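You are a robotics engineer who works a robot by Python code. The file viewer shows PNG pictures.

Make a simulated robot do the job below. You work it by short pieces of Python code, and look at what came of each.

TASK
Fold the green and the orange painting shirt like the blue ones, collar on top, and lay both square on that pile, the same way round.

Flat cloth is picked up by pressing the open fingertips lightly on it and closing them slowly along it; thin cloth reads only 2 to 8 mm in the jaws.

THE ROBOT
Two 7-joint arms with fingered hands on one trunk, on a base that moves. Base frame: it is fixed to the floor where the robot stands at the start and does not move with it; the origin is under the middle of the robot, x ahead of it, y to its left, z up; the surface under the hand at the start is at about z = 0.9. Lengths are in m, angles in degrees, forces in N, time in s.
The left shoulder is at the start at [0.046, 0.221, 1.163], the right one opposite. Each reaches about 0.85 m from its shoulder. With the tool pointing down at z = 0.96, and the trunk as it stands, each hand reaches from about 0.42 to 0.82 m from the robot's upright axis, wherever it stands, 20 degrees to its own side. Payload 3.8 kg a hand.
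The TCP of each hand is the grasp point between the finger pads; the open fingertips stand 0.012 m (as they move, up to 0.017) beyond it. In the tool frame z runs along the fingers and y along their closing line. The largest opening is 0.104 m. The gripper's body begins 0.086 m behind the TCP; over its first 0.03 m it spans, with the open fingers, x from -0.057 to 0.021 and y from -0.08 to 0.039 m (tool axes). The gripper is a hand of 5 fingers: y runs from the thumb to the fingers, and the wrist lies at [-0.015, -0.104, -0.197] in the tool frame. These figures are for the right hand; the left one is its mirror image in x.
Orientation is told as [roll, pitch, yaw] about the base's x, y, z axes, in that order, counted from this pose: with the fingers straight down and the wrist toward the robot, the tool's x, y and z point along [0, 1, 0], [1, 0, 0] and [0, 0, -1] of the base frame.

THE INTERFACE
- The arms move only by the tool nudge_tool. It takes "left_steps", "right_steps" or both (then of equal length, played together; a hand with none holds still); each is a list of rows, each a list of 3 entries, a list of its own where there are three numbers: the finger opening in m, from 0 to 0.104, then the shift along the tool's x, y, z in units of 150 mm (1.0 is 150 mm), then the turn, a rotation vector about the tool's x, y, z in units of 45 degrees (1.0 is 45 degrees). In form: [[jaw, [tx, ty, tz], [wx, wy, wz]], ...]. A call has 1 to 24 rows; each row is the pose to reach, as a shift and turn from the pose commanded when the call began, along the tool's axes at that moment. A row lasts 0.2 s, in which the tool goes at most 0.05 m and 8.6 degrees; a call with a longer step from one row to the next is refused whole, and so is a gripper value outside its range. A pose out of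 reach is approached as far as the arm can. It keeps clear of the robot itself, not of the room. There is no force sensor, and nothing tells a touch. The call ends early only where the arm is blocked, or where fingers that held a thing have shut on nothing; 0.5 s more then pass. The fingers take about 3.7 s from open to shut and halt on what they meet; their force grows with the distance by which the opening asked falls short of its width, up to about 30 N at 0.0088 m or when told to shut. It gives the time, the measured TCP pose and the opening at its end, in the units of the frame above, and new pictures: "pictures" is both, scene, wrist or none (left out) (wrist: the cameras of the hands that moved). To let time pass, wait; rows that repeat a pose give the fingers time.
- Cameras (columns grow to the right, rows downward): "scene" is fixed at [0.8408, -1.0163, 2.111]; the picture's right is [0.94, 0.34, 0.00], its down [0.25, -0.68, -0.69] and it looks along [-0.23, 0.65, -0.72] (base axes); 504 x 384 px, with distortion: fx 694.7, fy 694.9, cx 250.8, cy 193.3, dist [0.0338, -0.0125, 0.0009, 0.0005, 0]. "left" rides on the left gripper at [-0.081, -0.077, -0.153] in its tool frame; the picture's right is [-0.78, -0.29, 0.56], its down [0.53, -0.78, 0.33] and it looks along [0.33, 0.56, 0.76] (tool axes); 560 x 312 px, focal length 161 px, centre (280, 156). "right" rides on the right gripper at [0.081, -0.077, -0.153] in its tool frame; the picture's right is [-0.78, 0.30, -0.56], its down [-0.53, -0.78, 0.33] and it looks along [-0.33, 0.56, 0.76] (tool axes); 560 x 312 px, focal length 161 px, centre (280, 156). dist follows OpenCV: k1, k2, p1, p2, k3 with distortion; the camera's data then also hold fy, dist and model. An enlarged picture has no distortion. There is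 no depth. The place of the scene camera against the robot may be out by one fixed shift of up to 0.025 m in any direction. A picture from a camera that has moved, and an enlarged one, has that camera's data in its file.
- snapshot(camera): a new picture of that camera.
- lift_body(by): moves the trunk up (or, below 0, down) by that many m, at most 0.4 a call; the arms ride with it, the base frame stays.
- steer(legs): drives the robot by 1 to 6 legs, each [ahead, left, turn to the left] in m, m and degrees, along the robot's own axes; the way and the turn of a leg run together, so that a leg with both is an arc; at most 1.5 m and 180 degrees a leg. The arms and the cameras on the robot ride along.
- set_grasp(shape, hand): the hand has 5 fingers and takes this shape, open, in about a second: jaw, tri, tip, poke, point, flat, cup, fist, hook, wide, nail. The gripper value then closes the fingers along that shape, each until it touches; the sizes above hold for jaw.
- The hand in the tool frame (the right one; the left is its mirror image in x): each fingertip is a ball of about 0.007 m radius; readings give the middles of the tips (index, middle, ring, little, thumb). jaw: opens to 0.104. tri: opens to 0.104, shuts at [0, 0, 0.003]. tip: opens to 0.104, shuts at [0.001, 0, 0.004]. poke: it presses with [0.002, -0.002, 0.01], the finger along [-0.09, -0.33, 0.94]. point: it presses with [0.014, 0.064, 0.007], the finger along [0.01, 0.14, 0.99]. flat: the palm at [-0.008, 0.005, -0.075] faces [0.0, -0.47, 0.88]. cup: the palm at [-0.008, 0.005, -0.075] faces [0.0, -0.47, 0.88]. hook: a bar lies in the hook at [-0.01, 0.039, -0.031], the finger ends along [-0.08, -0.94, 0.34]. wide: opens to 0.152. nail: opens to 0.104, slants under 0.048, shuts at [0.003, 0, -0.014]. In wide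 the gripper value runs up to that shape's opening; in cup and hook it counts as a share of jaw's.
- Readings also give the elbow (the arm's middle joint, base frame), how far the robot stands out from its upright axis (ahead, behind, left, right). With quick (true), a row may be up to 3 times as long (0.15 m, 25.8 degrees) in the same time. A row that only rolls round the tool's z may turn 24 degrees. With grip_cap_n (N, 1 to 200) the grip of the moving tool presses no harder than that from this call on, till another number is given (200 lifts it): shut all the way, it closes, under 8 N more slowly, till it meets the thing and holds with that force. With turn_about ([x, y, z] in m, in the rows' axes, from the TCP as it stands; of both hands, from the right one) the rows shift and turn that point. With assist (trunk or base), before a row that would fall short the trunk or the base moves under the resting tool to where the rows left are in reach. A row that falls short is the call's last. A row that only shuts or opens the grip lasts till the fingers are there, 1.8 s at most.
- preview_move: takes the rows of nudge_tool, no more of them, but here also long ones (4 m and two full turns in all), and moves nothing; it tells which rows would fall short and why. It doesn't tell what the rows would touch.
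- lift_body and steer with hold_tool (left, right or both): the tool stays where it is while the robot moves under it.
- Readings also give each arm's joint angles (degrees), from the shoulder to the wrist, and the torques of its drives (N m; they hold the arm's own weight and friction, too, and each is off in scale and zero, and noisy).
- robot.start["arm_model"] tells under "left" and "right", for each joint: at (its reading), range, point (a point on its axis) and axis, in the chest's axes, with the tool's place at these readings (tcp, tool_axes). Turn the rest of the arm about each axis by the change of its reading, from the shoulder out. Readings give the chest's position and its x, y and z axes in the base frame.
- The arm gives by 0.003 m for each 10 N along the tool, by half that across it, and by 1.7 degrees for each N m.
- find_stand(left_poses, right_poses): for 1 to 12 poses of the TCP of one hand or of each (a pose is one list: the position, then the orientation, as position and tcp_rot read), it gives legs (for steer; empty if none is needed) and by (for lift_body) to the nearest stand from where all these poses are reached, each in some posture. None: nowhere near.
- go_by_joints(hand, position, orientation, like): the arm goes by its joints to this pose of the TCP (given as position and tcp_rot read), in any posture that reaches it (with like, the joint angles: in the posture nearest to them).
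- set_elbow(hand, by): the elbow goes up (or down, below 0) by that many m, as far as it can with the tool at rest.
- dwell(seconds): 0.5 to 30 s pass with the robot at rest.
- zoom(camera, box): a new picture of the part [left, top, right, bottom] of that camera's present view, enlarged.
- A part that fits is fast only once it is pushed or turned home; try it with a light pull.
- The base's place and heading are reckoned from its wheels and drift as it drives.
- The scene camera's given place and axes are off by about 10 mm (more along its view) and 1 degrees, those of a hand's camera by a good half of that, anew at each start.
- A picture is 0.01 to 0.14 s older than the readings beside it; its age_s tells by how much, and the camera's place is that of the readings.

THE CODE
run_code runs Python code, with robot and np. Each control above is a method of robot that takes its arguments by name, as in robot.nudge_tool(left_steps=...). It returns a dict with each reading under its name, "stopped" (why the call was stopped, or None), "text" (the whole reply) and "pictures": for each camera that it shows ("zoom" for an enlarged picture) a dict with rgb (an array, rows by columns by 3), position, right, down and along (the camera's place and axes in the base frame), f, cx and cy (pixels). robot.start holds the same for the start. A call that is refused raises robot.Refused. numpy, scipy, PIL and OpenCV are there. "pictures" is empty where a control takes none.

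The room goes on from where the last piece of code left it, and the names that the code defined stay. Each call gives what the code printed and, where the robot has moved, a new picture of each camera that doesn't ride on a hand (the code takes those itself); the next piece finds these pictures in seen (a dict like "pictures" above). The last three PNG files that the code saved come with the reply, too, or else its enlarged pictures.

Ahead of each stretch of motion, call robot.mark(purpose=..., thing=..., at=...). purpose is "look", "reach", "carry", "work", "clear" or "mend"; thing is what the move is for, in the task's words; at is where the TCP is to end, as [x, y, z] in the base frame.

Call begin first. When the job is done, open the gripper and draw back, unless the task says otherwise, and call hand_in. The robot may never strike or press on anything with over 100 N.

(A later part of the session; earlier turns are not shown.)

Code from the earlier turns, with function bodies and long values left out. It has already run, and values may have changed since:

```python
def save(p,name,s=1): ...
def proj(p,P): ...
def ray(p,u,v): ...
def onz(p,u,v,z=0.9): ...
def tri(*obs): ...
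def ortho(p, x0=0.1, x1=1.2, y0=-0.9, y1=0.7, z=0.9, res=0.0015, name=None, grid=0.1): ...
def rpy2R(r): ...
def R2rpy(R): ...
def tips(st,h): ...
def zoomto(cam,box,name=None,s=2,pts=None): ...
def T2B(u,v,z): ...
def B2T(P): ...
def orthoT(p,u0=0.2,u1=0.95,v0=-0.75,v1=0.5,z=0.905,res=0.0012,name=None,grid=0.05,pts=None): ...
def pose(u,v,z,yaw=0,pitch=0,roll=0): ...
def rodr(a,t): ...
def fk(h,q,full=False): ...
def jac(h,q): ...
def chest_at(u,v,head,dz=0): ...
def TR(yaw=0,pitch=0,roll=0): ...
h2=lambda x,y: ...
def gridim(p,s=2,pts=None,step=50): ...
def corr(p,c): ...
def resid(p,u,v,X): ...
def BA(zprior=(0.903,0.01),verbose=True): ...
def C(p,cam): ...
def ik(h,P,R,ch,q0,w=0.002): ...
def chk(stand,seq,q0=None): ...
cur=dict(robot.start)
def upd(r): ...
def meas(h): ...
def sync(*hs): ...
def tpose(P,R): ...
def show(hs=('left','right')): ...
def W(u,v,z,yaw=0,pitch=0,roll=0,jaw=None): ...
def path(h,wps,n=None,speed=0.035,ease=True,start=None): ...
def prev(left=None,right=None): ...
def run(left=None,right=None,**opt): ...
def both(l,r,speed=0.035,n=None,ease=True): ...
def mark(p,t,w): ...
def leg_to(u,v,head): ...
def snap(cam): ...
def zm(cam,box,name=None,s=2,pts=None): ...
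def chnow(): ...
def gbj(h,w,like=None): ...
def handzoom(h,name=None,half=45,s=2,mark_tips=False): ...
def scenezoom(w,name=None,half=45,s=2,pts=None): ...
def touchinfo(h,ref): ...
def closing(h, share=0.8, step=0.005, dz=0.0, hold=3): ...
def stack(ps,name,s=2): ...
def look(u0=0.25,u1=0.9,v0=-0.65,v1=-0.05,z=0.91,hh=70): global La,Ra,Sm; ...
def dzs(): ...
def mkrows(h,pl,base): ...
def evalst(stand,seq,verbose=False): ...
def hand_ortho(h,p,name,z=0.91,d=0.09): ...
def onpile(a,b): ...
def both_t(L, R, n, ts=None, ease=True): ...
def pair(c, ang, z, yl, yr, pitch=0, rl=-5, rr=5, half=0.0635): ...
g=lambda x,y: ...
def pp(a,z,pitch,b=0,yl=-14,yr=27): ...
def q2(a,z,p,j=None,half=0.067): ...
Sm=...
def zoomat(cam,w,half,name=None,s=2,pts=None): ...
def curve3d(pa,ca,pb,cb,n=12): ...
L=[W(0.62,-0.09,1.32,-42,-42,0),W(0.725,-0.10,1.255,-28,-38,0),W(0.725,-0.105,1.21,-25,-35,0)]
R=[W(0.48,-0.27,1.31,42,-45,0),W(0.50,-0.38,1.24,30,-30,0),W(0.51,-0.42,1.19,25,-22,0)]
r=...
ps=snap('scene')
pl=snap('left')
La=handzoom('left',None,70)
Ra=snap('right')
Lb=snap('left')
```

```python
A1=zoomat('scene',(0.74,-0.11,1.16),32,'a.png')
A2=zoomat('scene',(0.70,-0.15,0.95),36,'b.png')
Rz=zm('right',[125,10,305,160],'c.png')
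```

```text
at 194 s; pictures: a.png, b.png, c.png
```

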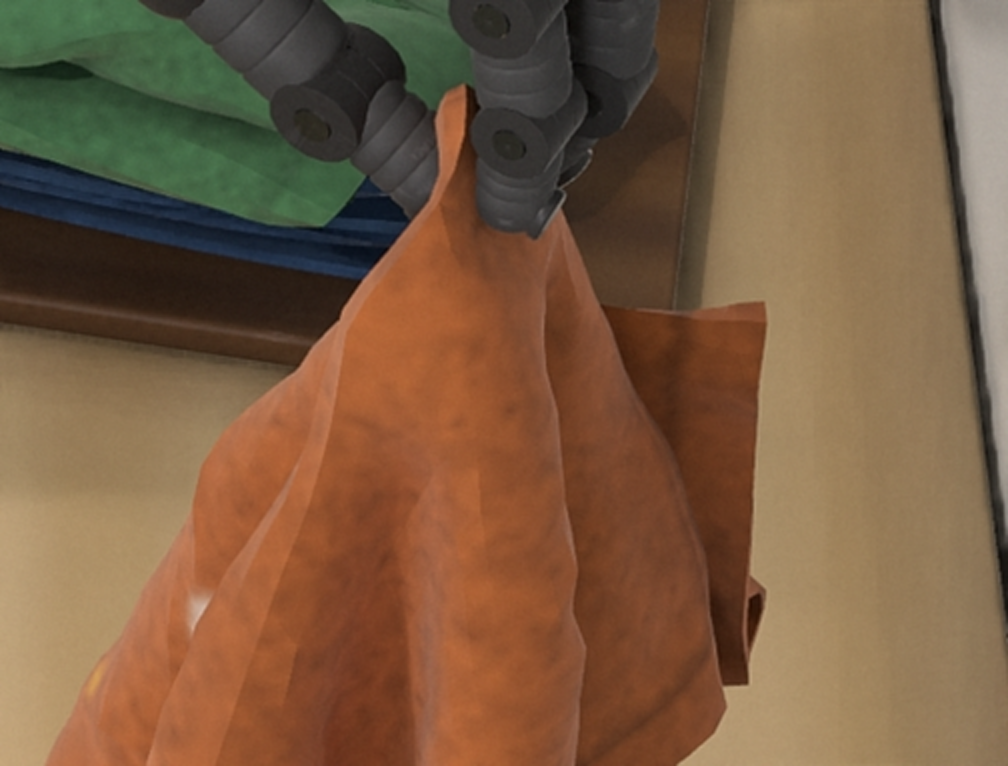

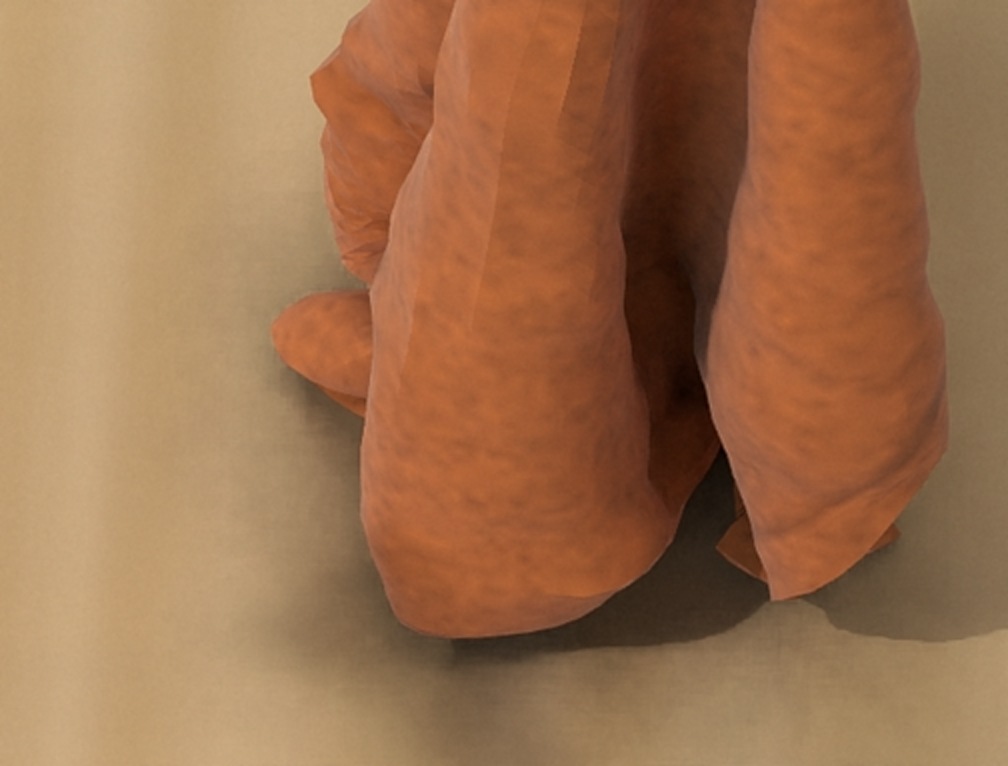

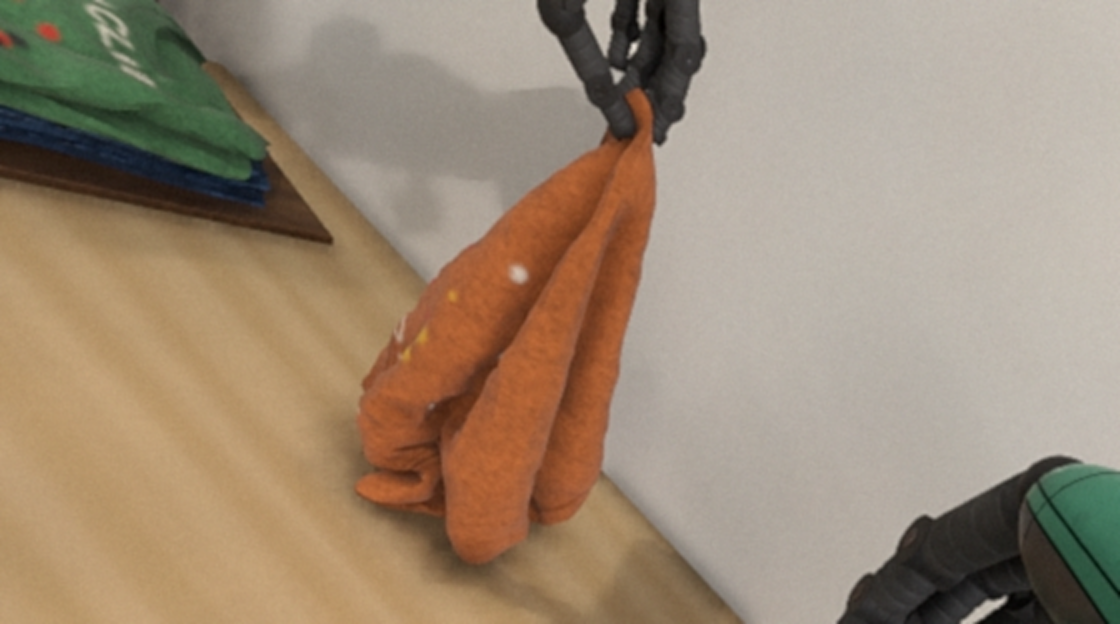

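```python
Lz=zm('left',[220,170,470,312],'a.png')
Lz2=zm('left',[255,195,345,312],'b.png')
print(Lz['rgb'].shape,Lz2['rgb'].shape)
for p in (A1,Lz,Rz): print(B2T(p['position']).round(3))
# ray of the flap corner from the scene camera
def h2(x,y): return (x/2-0.25,y/2-0.25)
for nm,(x,y) in dict(corner=(765,303),fold=(748,683),second=(725,708),top=(460,88)).items():
    o,d=ray(A1,*h2(x,y))
    print(nm,[B2T(onz(A1,*h2(x,y),z)).round(3).tolist() for z in (1.22,1.19,1.16,1.13,1.10,1.07)])
print(B2T(tips(cur,'left')).round(3))
```

```text
(312, 560, 3) (312, 560, 3)
[ 0.564 -1.198  2.11 ]
[ 0.576 -0.116  1.286]
[ 0.35  -0.401  1.304]
corner [[0.771, -0.153, 1.22], [0.778, -0.118, 1.19], [0.785, -0.082, 1.16], [0.792, -0.047, 1.13], [0.799, -0.012, 1.1], [0.806, 0.023, 1.07]]
fold [[0.764, -0.243, 1.22], [0.77, -0.211, 1.19], [0.777, -0.179, 1.16], [0.784, -0.147, 1.13], [0.791, -0.114, 1.1], [0.797, -0.082, 1.07]]
second [[0.76, -0.249, 1.22], [0.767, -0.217, 1.19], [0.773, -0.185, 1.16], [0.78, -0.153, 1.13], [0.786, -0.121, 1.1], [0.793, -0.089, 1.07]]
top [[0.724, -0.103, 1.22], [0.729, -0.067, 1.19], [0.735, -0.03, 1.16], [0.74, 0.007, 1.13], [0.745, 0.044, 1.1], [0.751, 0.081, 1.07]]
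[[ 0.731 -0.115  1.213]
 [ 0.737 -0.098  1.213]
 [ 0.74  -0.081  1.213]
 [ 0.742 -0.066  1.224]
 [ 0.721 -0.104  1.206]]
at 194 s; pictures: a.png, b.png
```

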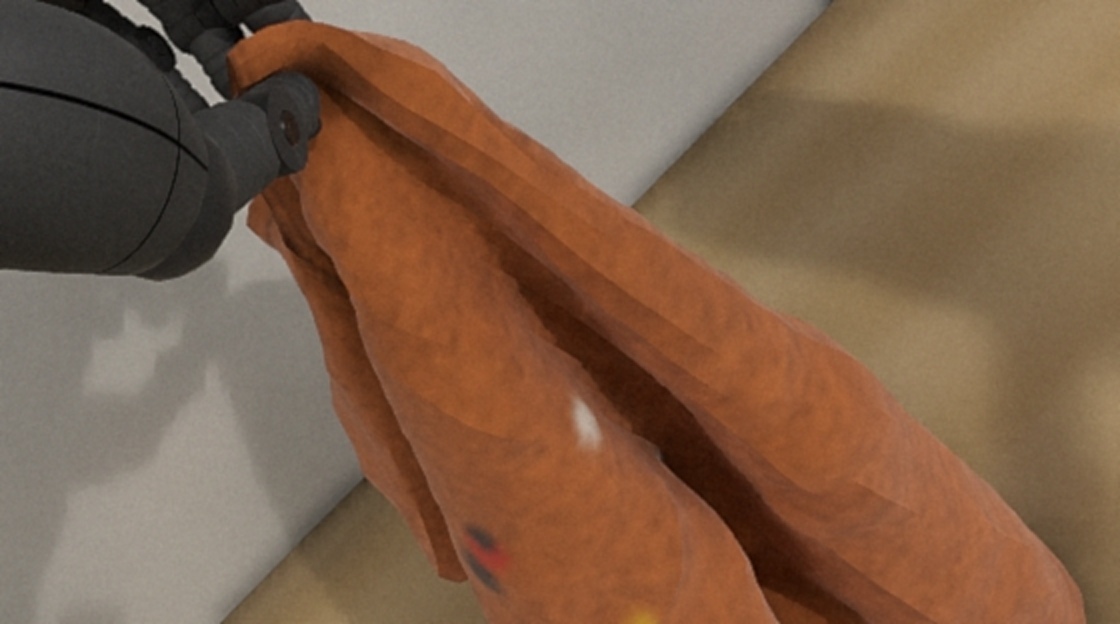

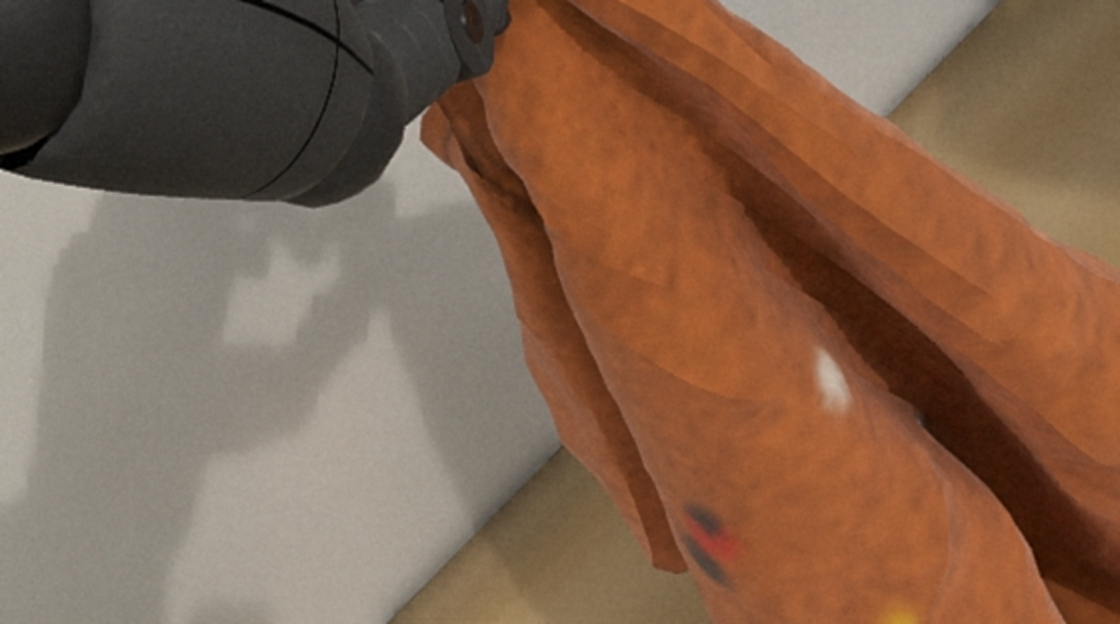

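```python
for st in [(0.019,-0.14,0,0.15),(0.019,-0.26,0,0.15),(0.03,-0.26,0,0.08)]:
    print(st)
    print(evalst(st,{'left':[(0.64,-0.28,1.13,-40,-25),(0.56,-0.36,1.0,-50,-15),(0.53,-0.39,0.95,-55,-10),(0.72,-0.17,0.917,20,-10),(0.72,-0.17,0.917,-10,-10),(0.70,-0.18,0.917,45,0)],
      'right':[(0.57,-0.44,0.917,0,0),(0.57,-0.44,0.917,-35,0),(0.57,-0.44,0.917,45,0)]},True))
print(cur['how far the robot stands out'] if 'how far the robot stands out' in cur else [k for k in cur])
```

```text
(0.019, -0.14, 0, 0.15)
  l (0.64, -0.28, 1.13, -40, -25) err 0.000 0.0 mar 36 j2 [78, 14, -73, 81, 39, -43, 34] elb [0.34, 0.12, 1.22]
  l (0.56, -0.36, 1.0, -50, -15) err 0.000 0.0 mar 24 j2 [69, 2, -80, 72, 39, -41, 28] elb [0.33, 0.06, 1.18]
  l (0.53, -0.39, 0.95, -55, -10) err 0.000 0.0 mar 16 j2 [67, -6, -82, 62, 44, -39, 19] elb [0.31, 0.02, 1.17]
  l (0.72, -0.17, 0.917, 20, -10) err 0.008 0.8 mar 2 j2 [72, -21, -76, 11, 14, -51, 79] elb [0.31, -0.05, 1.21]
  l (0.72, -0.17, 0.917, -10, -10) err 0.000 0.0 mar 21 j2 [69, -1, -76, 38, 27, -39, 49] elb [0.33, 0.05, 1.18]
  l (0.7, -0.18, 0.917, 45, 0) err 0.033 4.1 mar 2 j2 [77, -21, -90, 14, 38, -68, 95] elb [0.31, -0.05, 1.22]
  r (0.57, -0.44, 0.917, 0, 0) err 0.000 0.0 mar 47 j4 [46, 60, -59, 97, 40, -49, 44] elb [0.18, -0.6, 1.19]
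  r (0.57, -0.44, 0.917, -35, 0) err 0.000 0.0 mar 41 j6 [51, 53, -64, 97, 25, -74, 83] elb [0.21, -0.58, 1.18]
  r (0.57, -0.44, 0.917, 45, 0) err 0.000 0.0 mar 63 j4 [45, 56, -49, 81, 87, -49, -38] elb [0.19, -0.59, 1.18]
[('left', np.float64(0.053), 2), ('right', np.float64(0.0), 41)]
(0.019, -0.26, 0, 0.15)
  l (0.64, -0.28, 1.13, -40, -25) err 0.000 0.0 mar 49 j4 [69, 31, -62, 94, 48, -43, 20] elb [0.3, 0.09, 1.2]
  l (0.56, -0.36, 1.0, -50, -15) err 0.000 0.0 mar 44 j2 [59, 21, -68, 91, 43, -45, 16] elb [0.29, 0.04, 1.15]
  l (0.53, -0.39, 0.95, -55, -10) err 0.000 0.0 mar 38 j2 [57, 16, -72, 85, 44, -45, 11] elb [0.29, 0.01, 1.14]
  l (0.72, -0.17, 0.917, 20, -10) err 0.000 0.0 mar 31 j2 [65, 8, -70, 49, 11, -60, 75] elb [0.32, -0.02, 1.17]
  l (0.72, -0.17, 0.917, -10, -10) err 0.000 0.0 mar 40 j2 [62, 18, -64, 56, 28, -40, 37] elb [0.31, 0.03, 1.16]
  l (0.7, -0.18, 0.917, 45, 0) err 0.000 0.0 mar 14 j2 [74, -8, -75, 22, 27, -69, 87] elb [0.33, -0.11, 1.21]
  r (0.57, -0.44, 0.917, 0, 0) err 0.000 0.0 mar 44 j4 [51, 47, -66, 99, 29, -61, 57] elb [0.23, -0.68, 1.16]
  r (0.57, -0.44, 0.917, -35, 0) err 0.000 0.0 mar 31 j6 [60, 38, -75, 94, 23, -84, 94] elb [0.27, -0.64, 1.17]
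  r (0.57, -0.44, 0.917, 45, 0) err 0.000 0.0 mar 55 j4 [50, 48, -58, 88, 70, -47, -16] elb [0.22, -0.68, 1.17]
[('left', np.float64(0.0), 15), ('right', np.float64(0.0), 31)]
(0.03, -0.26, 0, 0.08)
  l (0.64, -0.28, 1.13, -40, -25) err 0.000 0.0 mar 46 j4 [78, 33, -62, 98, 54, -50, 23] elb [0.32, 0.1, 1.17]
  l (0.56, -0.36, 1.0, -50, -15) err 0.000 0.0 mar 45 j4 [68, 24, -70, 98, 47, -51, 22] elb [0.32, 0.06, 1.12]
  l (0.53, -0.39, 0.95, -55, -10) err 0.000 0.0 mar 41 j2 [65, 19, -73, 94, 47, -52, 18] elb [0.32, 0.03, 1.1]
  l (0.72, -0.17, 0.917, 20, -10) err 0.000 0.0 mar 38 j2 [70, 15, -71, 64, 17, -71, 74] elb [0.34, 0.01, 1.12]
  l (0.72, -0.17, 0.917, -10, -10) err 0.000 0.0 mar 47 j2 [65, 24, -63, 70, 31, -51, 39] elb [0.32, 0.06, 1.11]
  l (0.7, -0.18, 0.917, 45, 0) err 0.000 0.0 mar 27 j2 [80, 5, -82, 47, 36, -83, 92] elb [0.36, -0.04, 1.16]
  r (0.57, -0.44, 0.917, 0, 0) err 0.000 0.0 mar 35 j4 [62, 53, -70, 108, 37, -67, 59] elb [0.24, -0.7, 1.14]
  r (0.57, -0.44, 0.917, -35, 0) err 0.000 0.0 mar 27 j6 [77, 44, -87, 104, 36, -88, 99] elb [0.29, -0.66, 1.17]
  r (0.57, -0.44, 0.917, 45, 0) err 0.000 0.0 mar 45 j4 [57, 54, -60, 98, 73, -52, -9] elb [0.23, -0.7, 1.13]
[('left', np.float64(0.0), 28), ('right', np.float64(0.0), 27)]
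['stopped', 'text', 'time', 'left_position', 'left_tcp_rot', 'left_grip_width', 'left_shape', 'left_fingertips', 'left_joint angles', 'left_joint torques', 'left_elbow', 'right_position', 'right_tcp_rot', 'right_grip_width', 'right_shape', 'right_fingertips', 'right_joint angles', 'right_joint torques', 'right_elbow', 'trunk travel left (down, up)', 'robot x, y, heading', 'stands out', 'chest position', 'chest axes', 'pictures', 'arm_model', "left joints allow a turn about the tool's z of", "right joints allow a turn about the tool's z of", 'stopped in row 8 (right hand)', 'left hand out of reach, approached as far as the arm can']
at 194 s; pictures: none, as the robot has not moved
```

```python
mark('work','orange shirt',(0.545,-0.375,0.97))
r=upd(robot.steer(legs=[leg_to(0.02,-0.24,0)]));sync();show()
P=path('left',[W(0.635,-0.285,1.125,-38,-25,0),W(0.545,-0.375,0.98,-50,-14,0)],n=12)
r=prev(left=P)
if r['text'].startswith('every row'):
    run(left=P);show()
    look(0.4,0.88,-0.52,0.05,hh=110)
```

```text
l [ 0.7239 -0.1987  1.2107] [-24.4 -34.9   0. ] dev mm [0. 0. 0.] jaw 0.0076 q [61, 21, -45, 77, 34, -42, 18] tq [16.39, 1.49, 8.77, 3.74, -0.41, 1.07, 0.05]
r [ 0.5134 -0.5153  1.1917] [ 25.7 -22.3  -0.1] dev mm [0. 0. 0.] jaw 0.0293 q [24, 86, -20, 120, 80, -36, 10] tq [8.73, 9.46, 9.44, 0.34, -0.21, 0.88, -0.03]
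t 195.6 base [ 0.018 -0.242] 0.0 chest z 1.3256 stopped None
every row is in reach
left fingertips at the last pose, as now bent (base frame): [[0.625, -0.241, 0.98], [0.634, -0.226, 0.979], [0.64, -0.21, 0.981], [0.648, -0.197, 0.993], [0.616, -0.226, 0.978]]
l [ 0.5451 -0.3753  0.9799] [-49.9 -13.9   0. ] dev mm [ 0.1 -0.3 -0.1] jaw 0.0076 q [48, 10, -63, 78, 39, -44, 9] tq [13.25, -1.39, 8.52, 4.69, -0.24, 0.83, 0.05]
r [ 0.5133 -0.5151  1.1918] [ 25.7 -22.3  -0.1] dev mm [-0.   0.2  0.1] jaw 0.0293 q [24, 86, -20, 120, 80, -36, 10] tq [8.42, 9.48, 9.13, 0.15, -0.18, 0.94, -0.02]
t 199.8 base [ 0.018 -0.242] 0.0 chest z 1.3253 stopped None
at 200 s; pictures: scene, c.png, a.png, b.png
```

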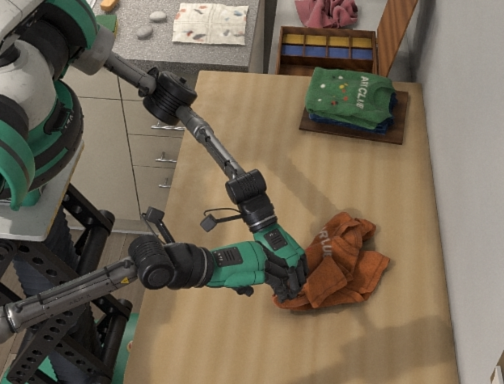

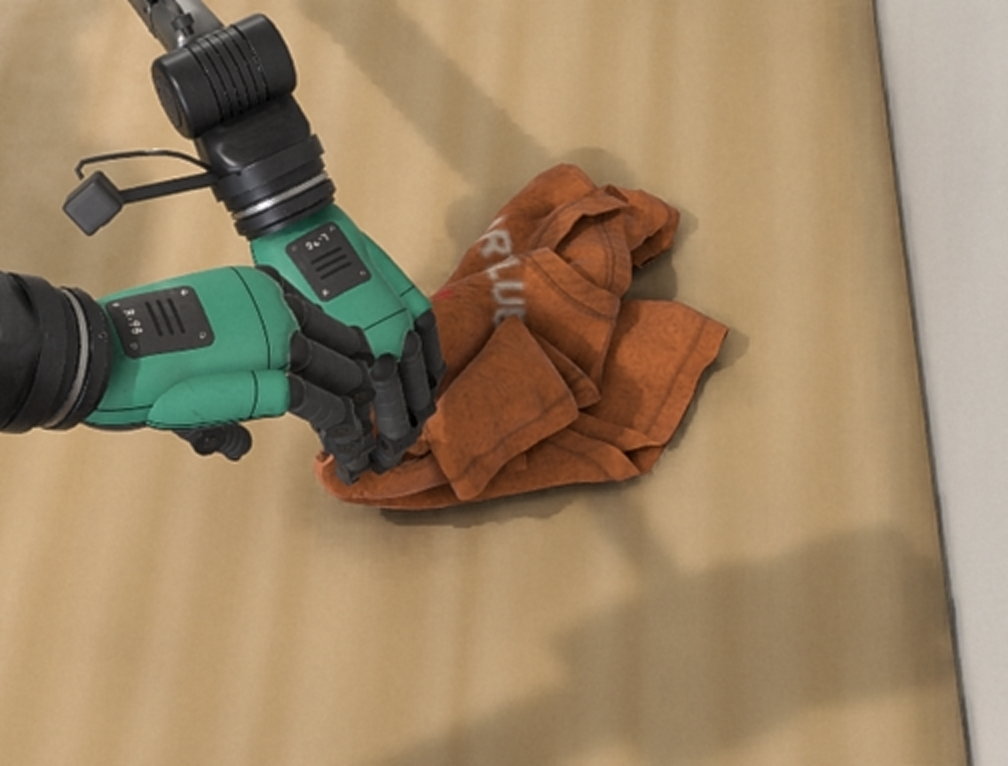

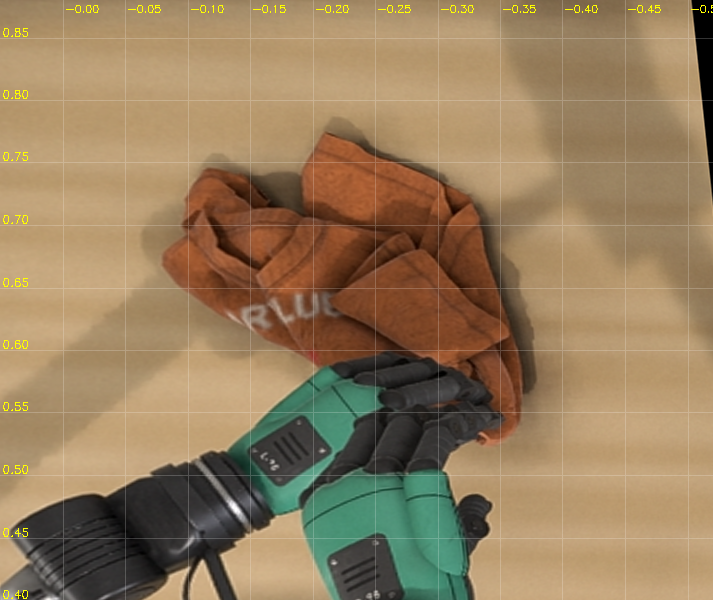

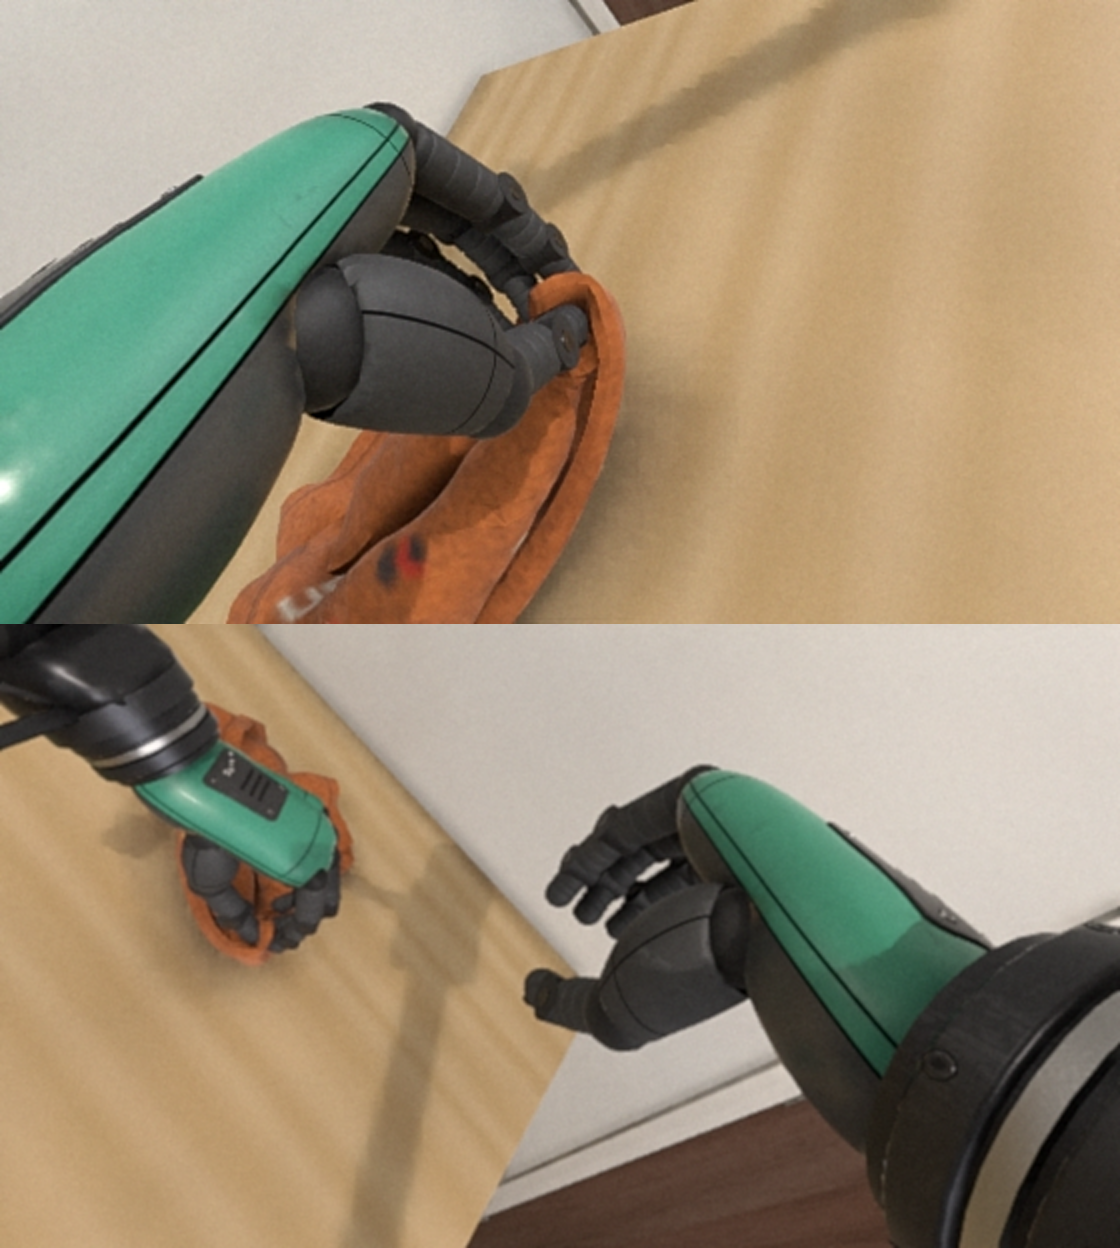

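```python
A1=zoomat('scene',(0.67,-0.29,0.93),36,'a.png')
Rz=zm('right',[60,30,240,180],'b.png')
orthoT(A1,u0=0.52,u1=0.82,v0=-0.42,v1=-0.12,z=0.91,res=0.0004,name='c.png',grid=0.02);
```

```text
at 200 s; pictures: a.png, b.png, c.png
```

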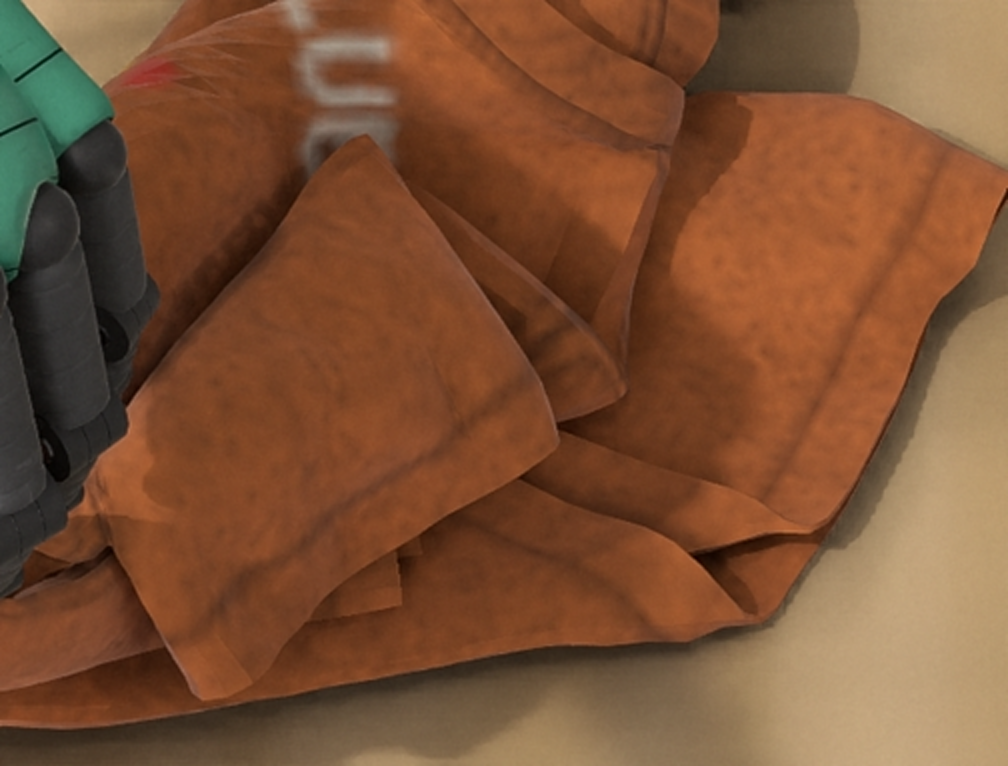

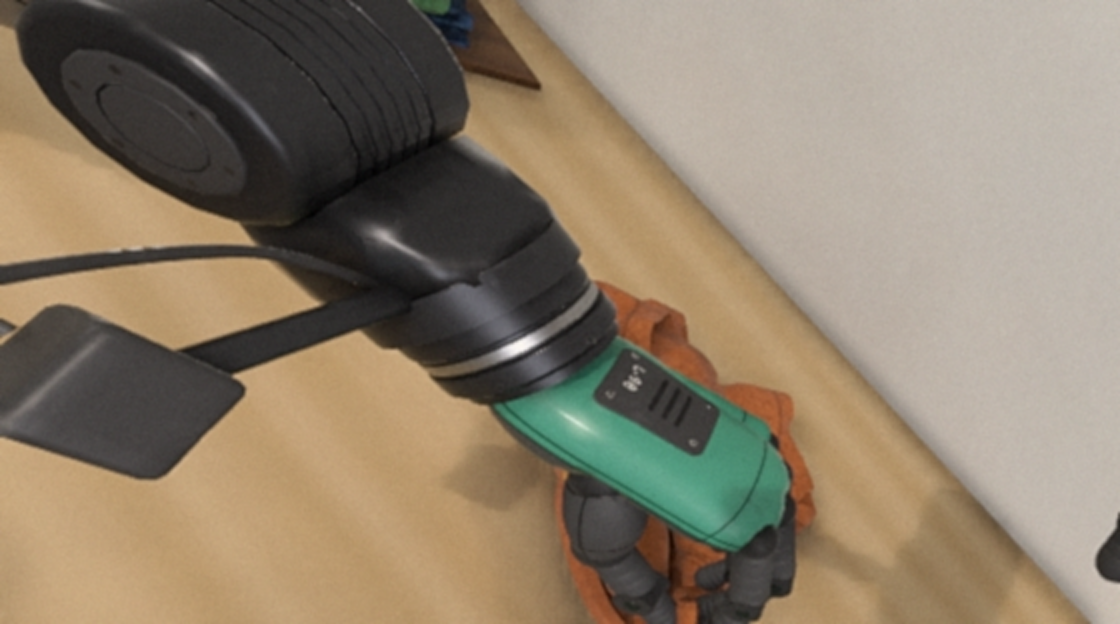

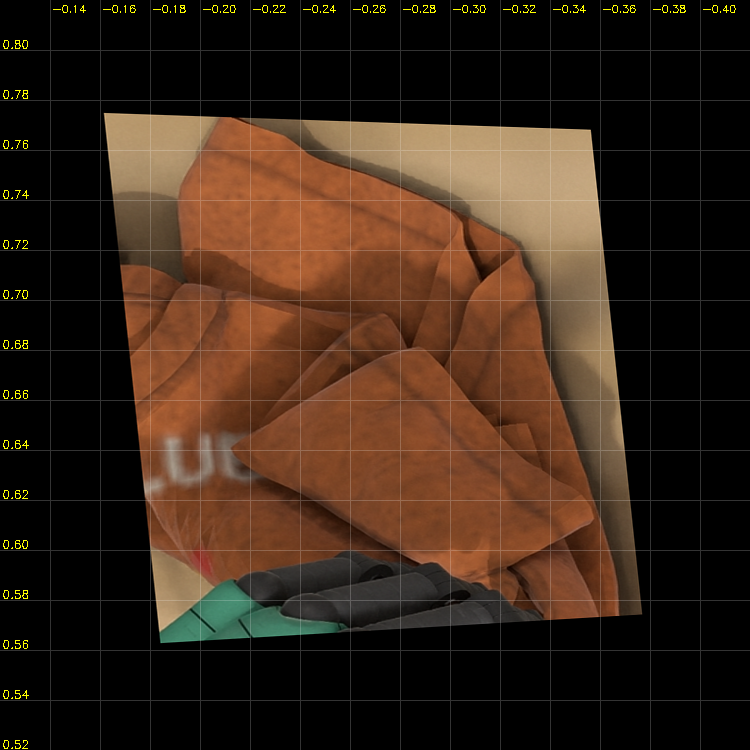

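```python
st=(0.018,-0.242,0,0.158)
print(evalst(st,{'left':[(0.75,-0.225,0.96,-24,0),(0.75,-0.225,0.913,-24,0),(0.75,-0.225,0.913,-24,-5),(0.70,-0.17,1.15,-24,-25),(0.62,-0.12,1.35,-24,-45),(0.58,-0.12,1.45,-24,-60),(0.58,-0.12,1.5,-24,-70)]},True))
print(cur['trunk travel left (down, up)'],cur['stands out'])
A2=zoomat('scene',(0.74,-0.23,0.91),22,'a.png')
```

```text
l (0.75, -0.225, 0.96, -24, 0) err 0.011 1.1 mar 9 j4 [79, -8, -68, 11, 67, -39, -8] elb [0.34, -0.09, 1.24]
  l (0.75, -0.225, 0.913, -24, 0) err 0.022 2.1 mar 9 j4 [75, -8, -66, 11, 64, -34, -8] elb [0.33, -0.09, 1.22]
  l (0.75, -0.225, 0.913, -24, -5) err 0.012 1.1 mar 9 j4 [73, -8, -64, 11, 64, -30, -10] elb [0.33, -0.09, 1.22]
  l (0.7, -0.17, 1.15, -24, -25) err 0.000 0.0 mar 55 j4 [67, 33, -54, 89, 40, -48, 26] elb [0.3, 0.12, 1.21]
  l (0.62, -0.12, 1.35, -24, -45) err 0.000 0.0 mar 27 j4 [70, 52, -41, 116, 42, -49, 37] elb [0.25, 0.2, 1.25]
  l (0.58, -0.12, 1.45, -24, -60) err 0.000 0.0 mar 20 j4 [73, 56, -37, 123, 35, -46, 47] elb [0.24, 0.21, 1.27]
  l (0.58, -0.12, 1.5, -24, -70) err 0.000 0.0 mar 21 j4 [73, 53, -34, 122, 26, -41, 51] elb [0.25, 0.2, 1.26]
[('left', np.float64(0.032), 9)]
[-0.396, 0.061] [0.58, 0.38, 0.32, 0.58]
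at 200 s; pictures: a.png
```

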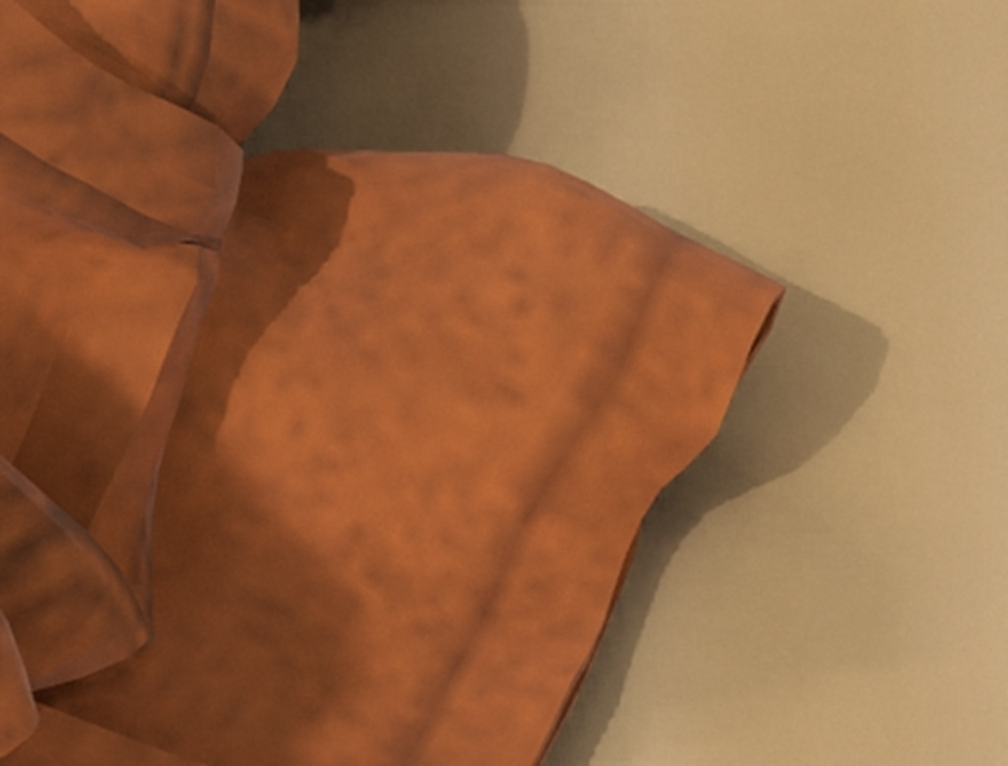

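```python
mark('work','orange shirt',(0.48,-0.38,0.955))
P=path('left',[W(0.48,-0.38,0.955,-50,-8,0)],n=4)
run(left=P)
mark('clear','orange shirt',(0.51,-0.35,1.03))
P=[W(0.48,-0.38,0.955,-50,-8,0,0.024)]+path('left',[W(0.485,-0.375,0.99,-48,-8,0,0.034),W(0.52,-0.335,1.03,-42,-8,0,0.038)],n=5,start=W(0.48,-0.38,0.955,-50,-8,0,0.024))
run(left=P);show()
look(0.4,0.85,-0.5,-0.05,hh=110)
```

```text
l [ 0.52   -0.3355  1.0305] [-42.2  -8.1  -0.1] dev mm [-0.  -0.5  0.5] jaw 0.0376 q [49, 16, -60, 93, 34, -62, 21] tq [12.23, -1.44, 8.49, 3.82, -0.54, 0.72, 0.08]
r [ 0.5133 -0.5153  1.1916] [ 25.7 -22.3  -0.1] dev mm [-0.1  0.  -0.1] jaw 0.0293 q [24, 86, -20, 120, 80, -36, 10] tq [9.1, 9.27, 9.01, 0.32, -0.13, 0.87, -0.06]
t 204.1 base [ 0.018 -0.242] 0.0 chest z 1.3252 stopped None
at 204 s; pictures: scene, c.png, a.png, b.png
```

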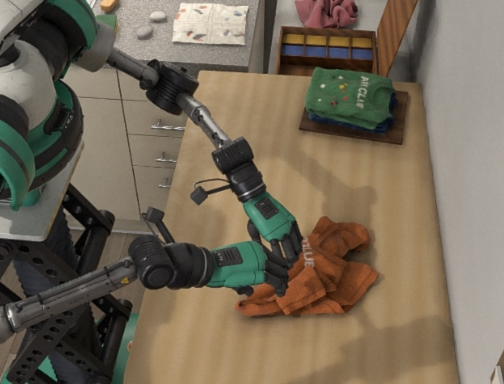

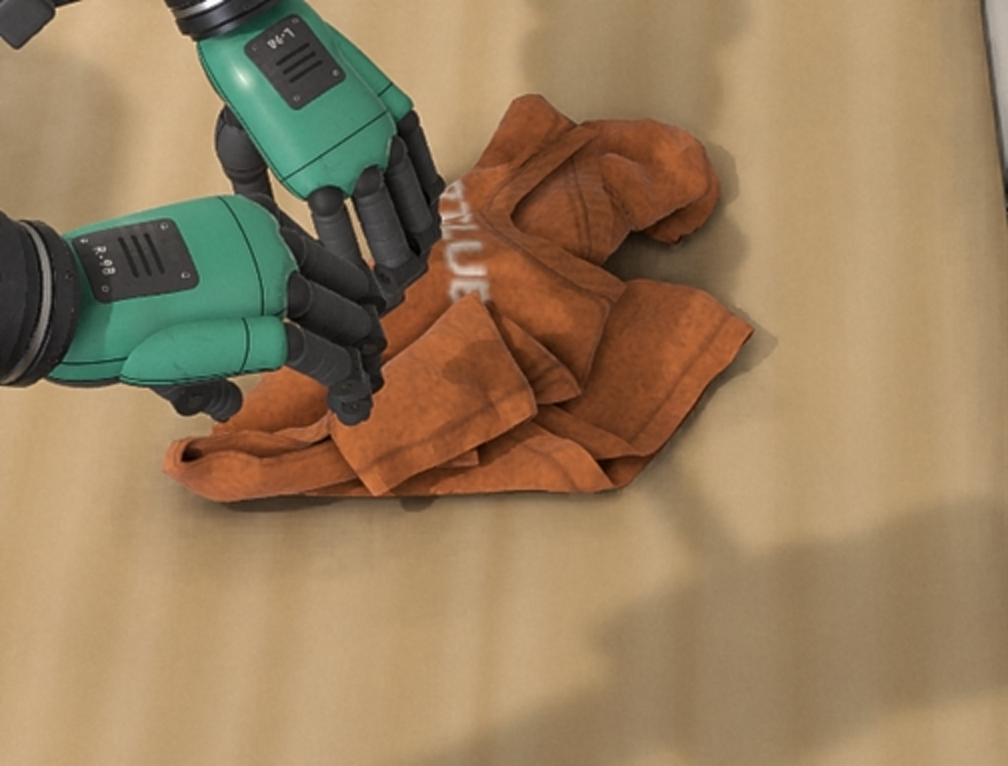

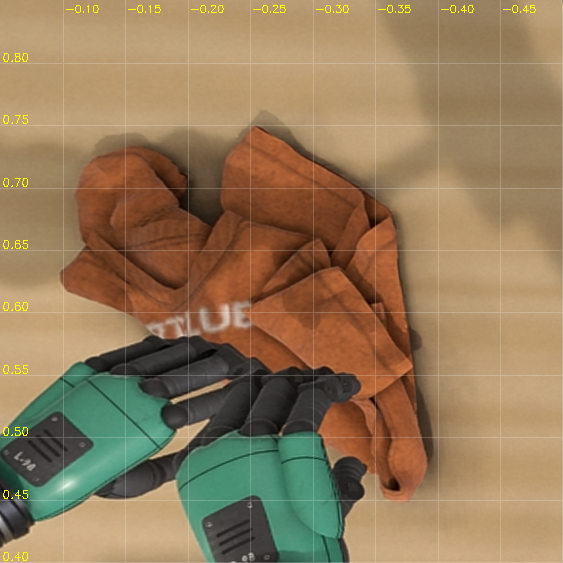

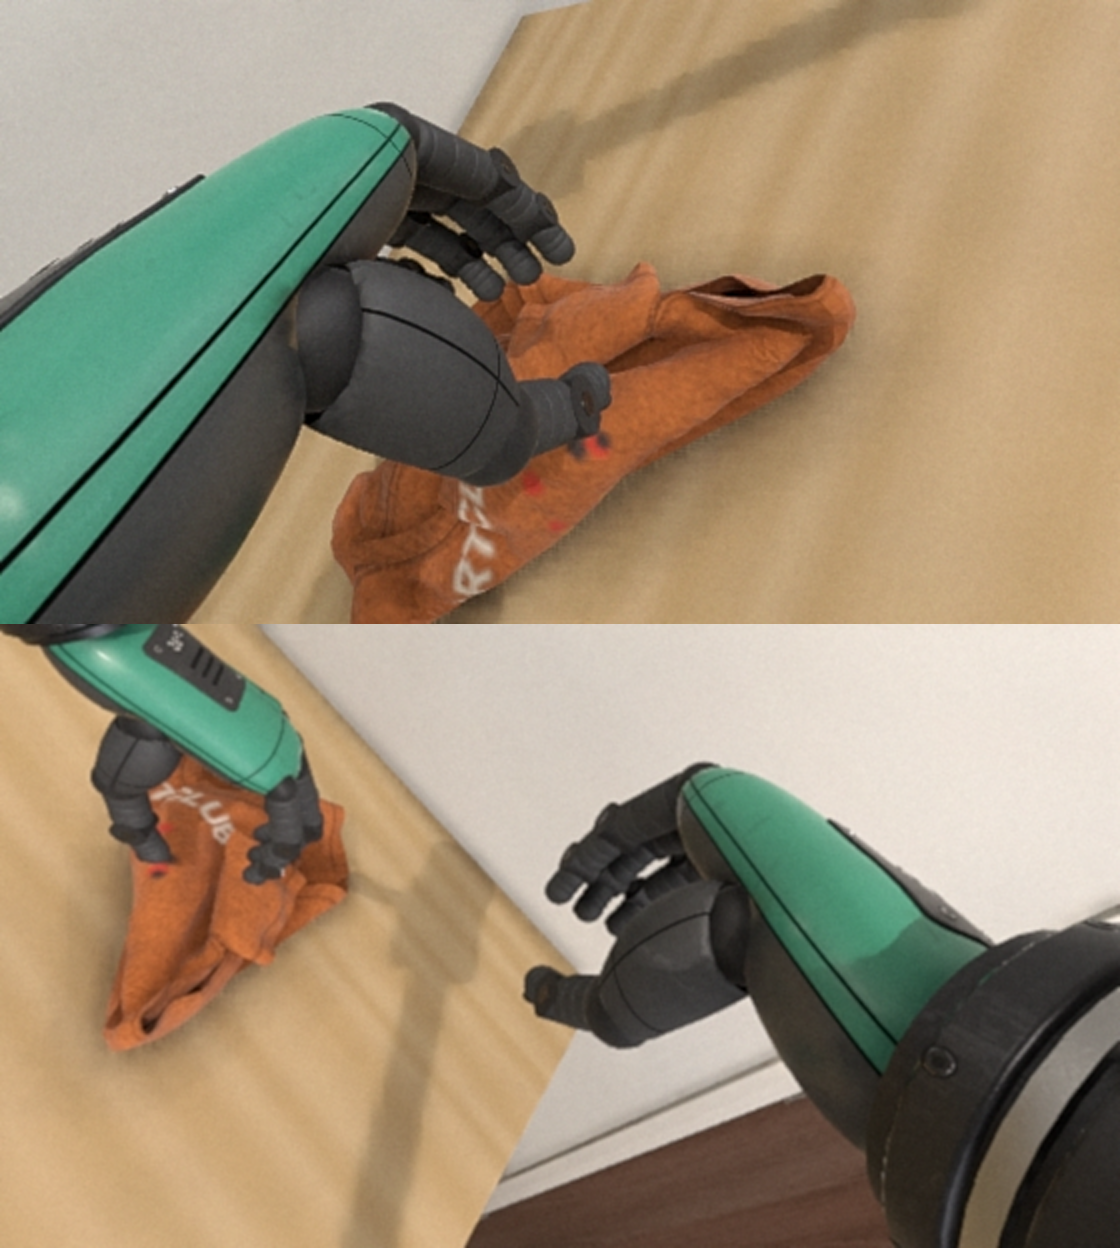

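```python
def g(x,y): return (x/2-0.25,(y-624)/2-0.25)
Rz=zm('right',[120,60,240,150],'a.png')
A2=zoomat('scene',(0.70,-0.29,0.91),26,'b.png')
X,e=tri((Sm,*h2(753,331)),(Ra,*g(343,808)));print(B2T(X).round(3),e)
print(evalst(st,{'left':[(0.724,-0.283,0.96,-30,-4),(0.724,-0.283,0.913,-30,0),(0.724,-0.283,0.913,-30,-5),(0.724,-0.283,0.913,-30,-10),(0.724,-0.283,0.913,-20,-10),(0.724,-0.283,0.913,-40,-10)]},True))
```

```text
[ 0.749 -0.258  0.917] [0.0019, 0.0019]
  l (0.724, -0.283, 0.96, -30, -4) err 0.000 0.0 mar 15 j2 [77, -8, -72, 20, 66, -37, -4] elb [0.33, -0.09, 1.23]
  l (0.724, -0.283, 0.913, -30, 0) err 0.018 1.7 mar 9 j4 [74, -12, -68, 11, 65, -35, -10] elb [0.33, -0.11, 1.22]
  l (0.724, -0.283, 0.913, -30, -5) err 0.009 0.8 mar 9 j4 [73, -12, -66, 11, 66, -30, -12] elb [0.32, -0.11, 1.22]
  l (0.724, -0.283, 0.913, -30, -10) err 0.000 0.0 mar 13 j4 [71, -9, -70, 15, 68, -25, -11] elb [0.32, -0.09, 1.21]
  l (0.724, -0.283, 0.913, -20, -10) err 0.000 0.0 mar 16 j2 [70, -6, -75, 25, 44, -28, 25] elb [0.32, -0.08, 1.2]
  l (0.724, -0.283, 0.913, -40, -10) err 0.008 0.7 mar 9 j4 [72, -10, -64, 11, 85, -28, -40] elb [0.33, -0.1, 1.21]
[('left', np.float64(0.027), 9)]
at 204 s; pictures: a.png, b.png
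```

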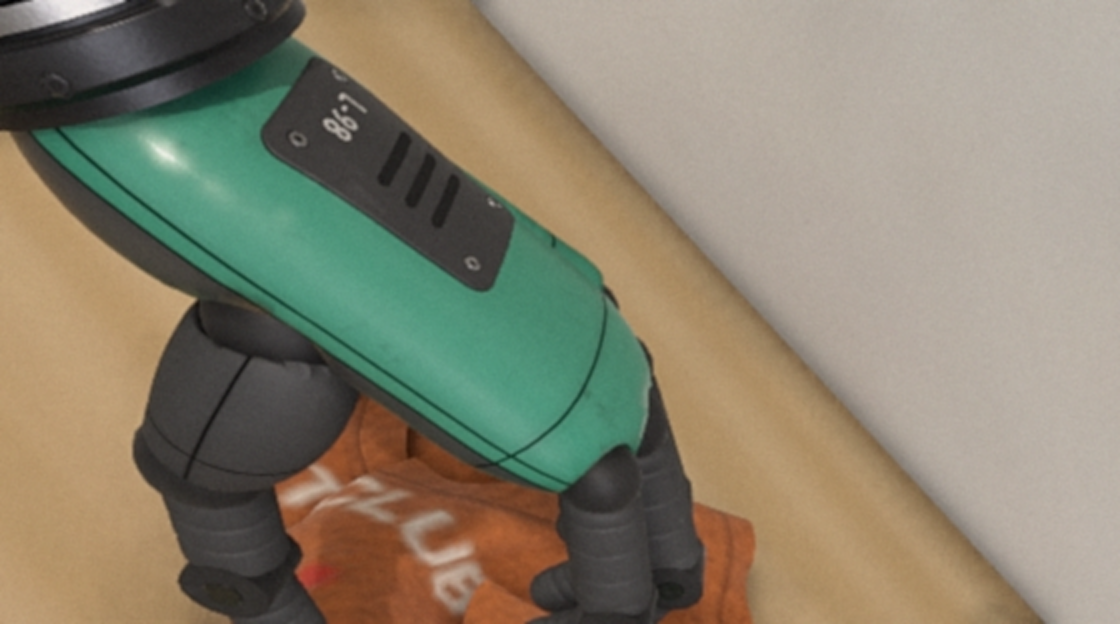

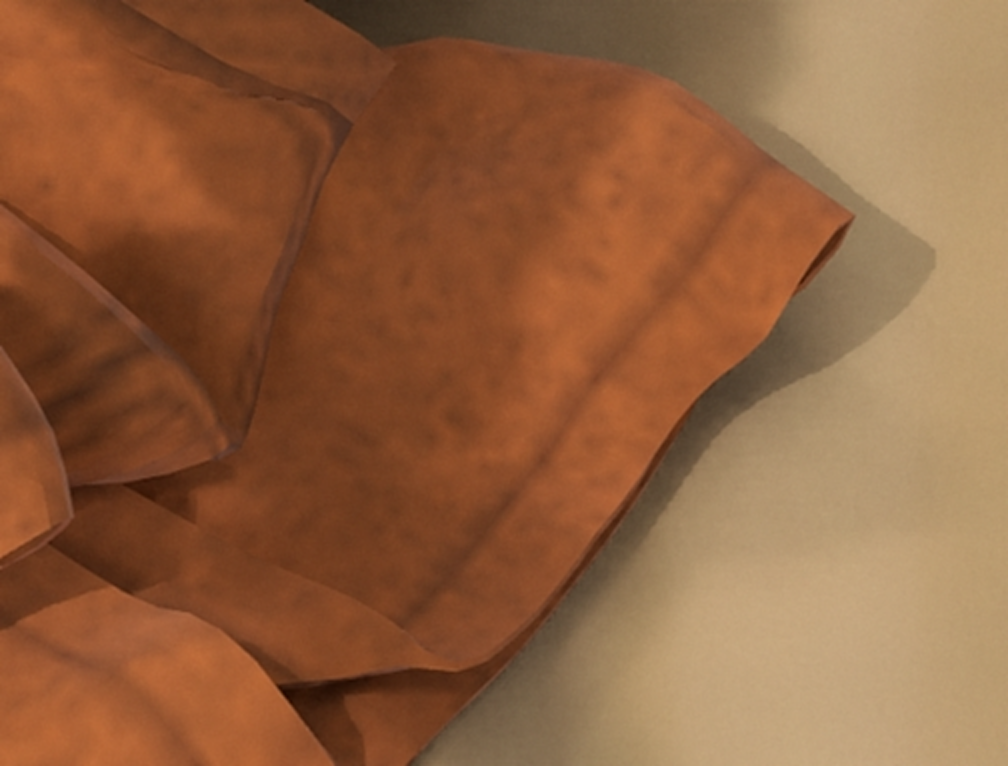

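```python
mark('reach','orange shirt',(0.727,-0.277,0.914))
P=path('left',[W(0.62,-0.30,1.05,-36,-10,0),W(0.722,-0.275,1.05,-32,-10,0,0.038)],n=8)
r=prev(left=P)
if r['text'].startswith('every row'):
    run(left=P)
    r=upd(robot.lift_body(by=-0.09));sync();show()
    La=handzoom('left','b.png',55,mark_tips=True);hand_ortho('left',La,'a.png',z=0.915)
    A2=zoomat('scene',(0.70,-0.29,0.93),30,'c.png')
```

```text
every row is in reach
left fingertips at the last pose, as now bent (base frame): [[0.791, -0.103, 1.051], [0.796, -0.087, 1.051], [0.8, -0.071, 1.055], [0.806, -0.057, 1.067], [0.743, -0.081, 1.042]]
l [ 0.723  -0.2748  0.962 ] [-31.8 -10.    0. ] dev mm [0. 0. 0.] jaw 0.0376 q [64, -5, -32, 43, 31, -53, -8] tq [16.32, -1.55, 4.39, 5.67, 0.01, 0.87, 0.01]
r [ 0.5137 -0.5145  1.1033] [ 25.8 -22.2  -0.1] dev mm [0. 0. 0.] jaw 0.0293 q [22, 94, -18, 123, 83, -30, 13] tq [7.56, 8.96, 8.61, -0.59, -0.24, 0.93, -0.08]
t 208.2 base [ 0.018 -0.242] 0.0 chest z 1.2342 stopped None
at 208 s; pictures: scene, b.png, a.png, c.png
```

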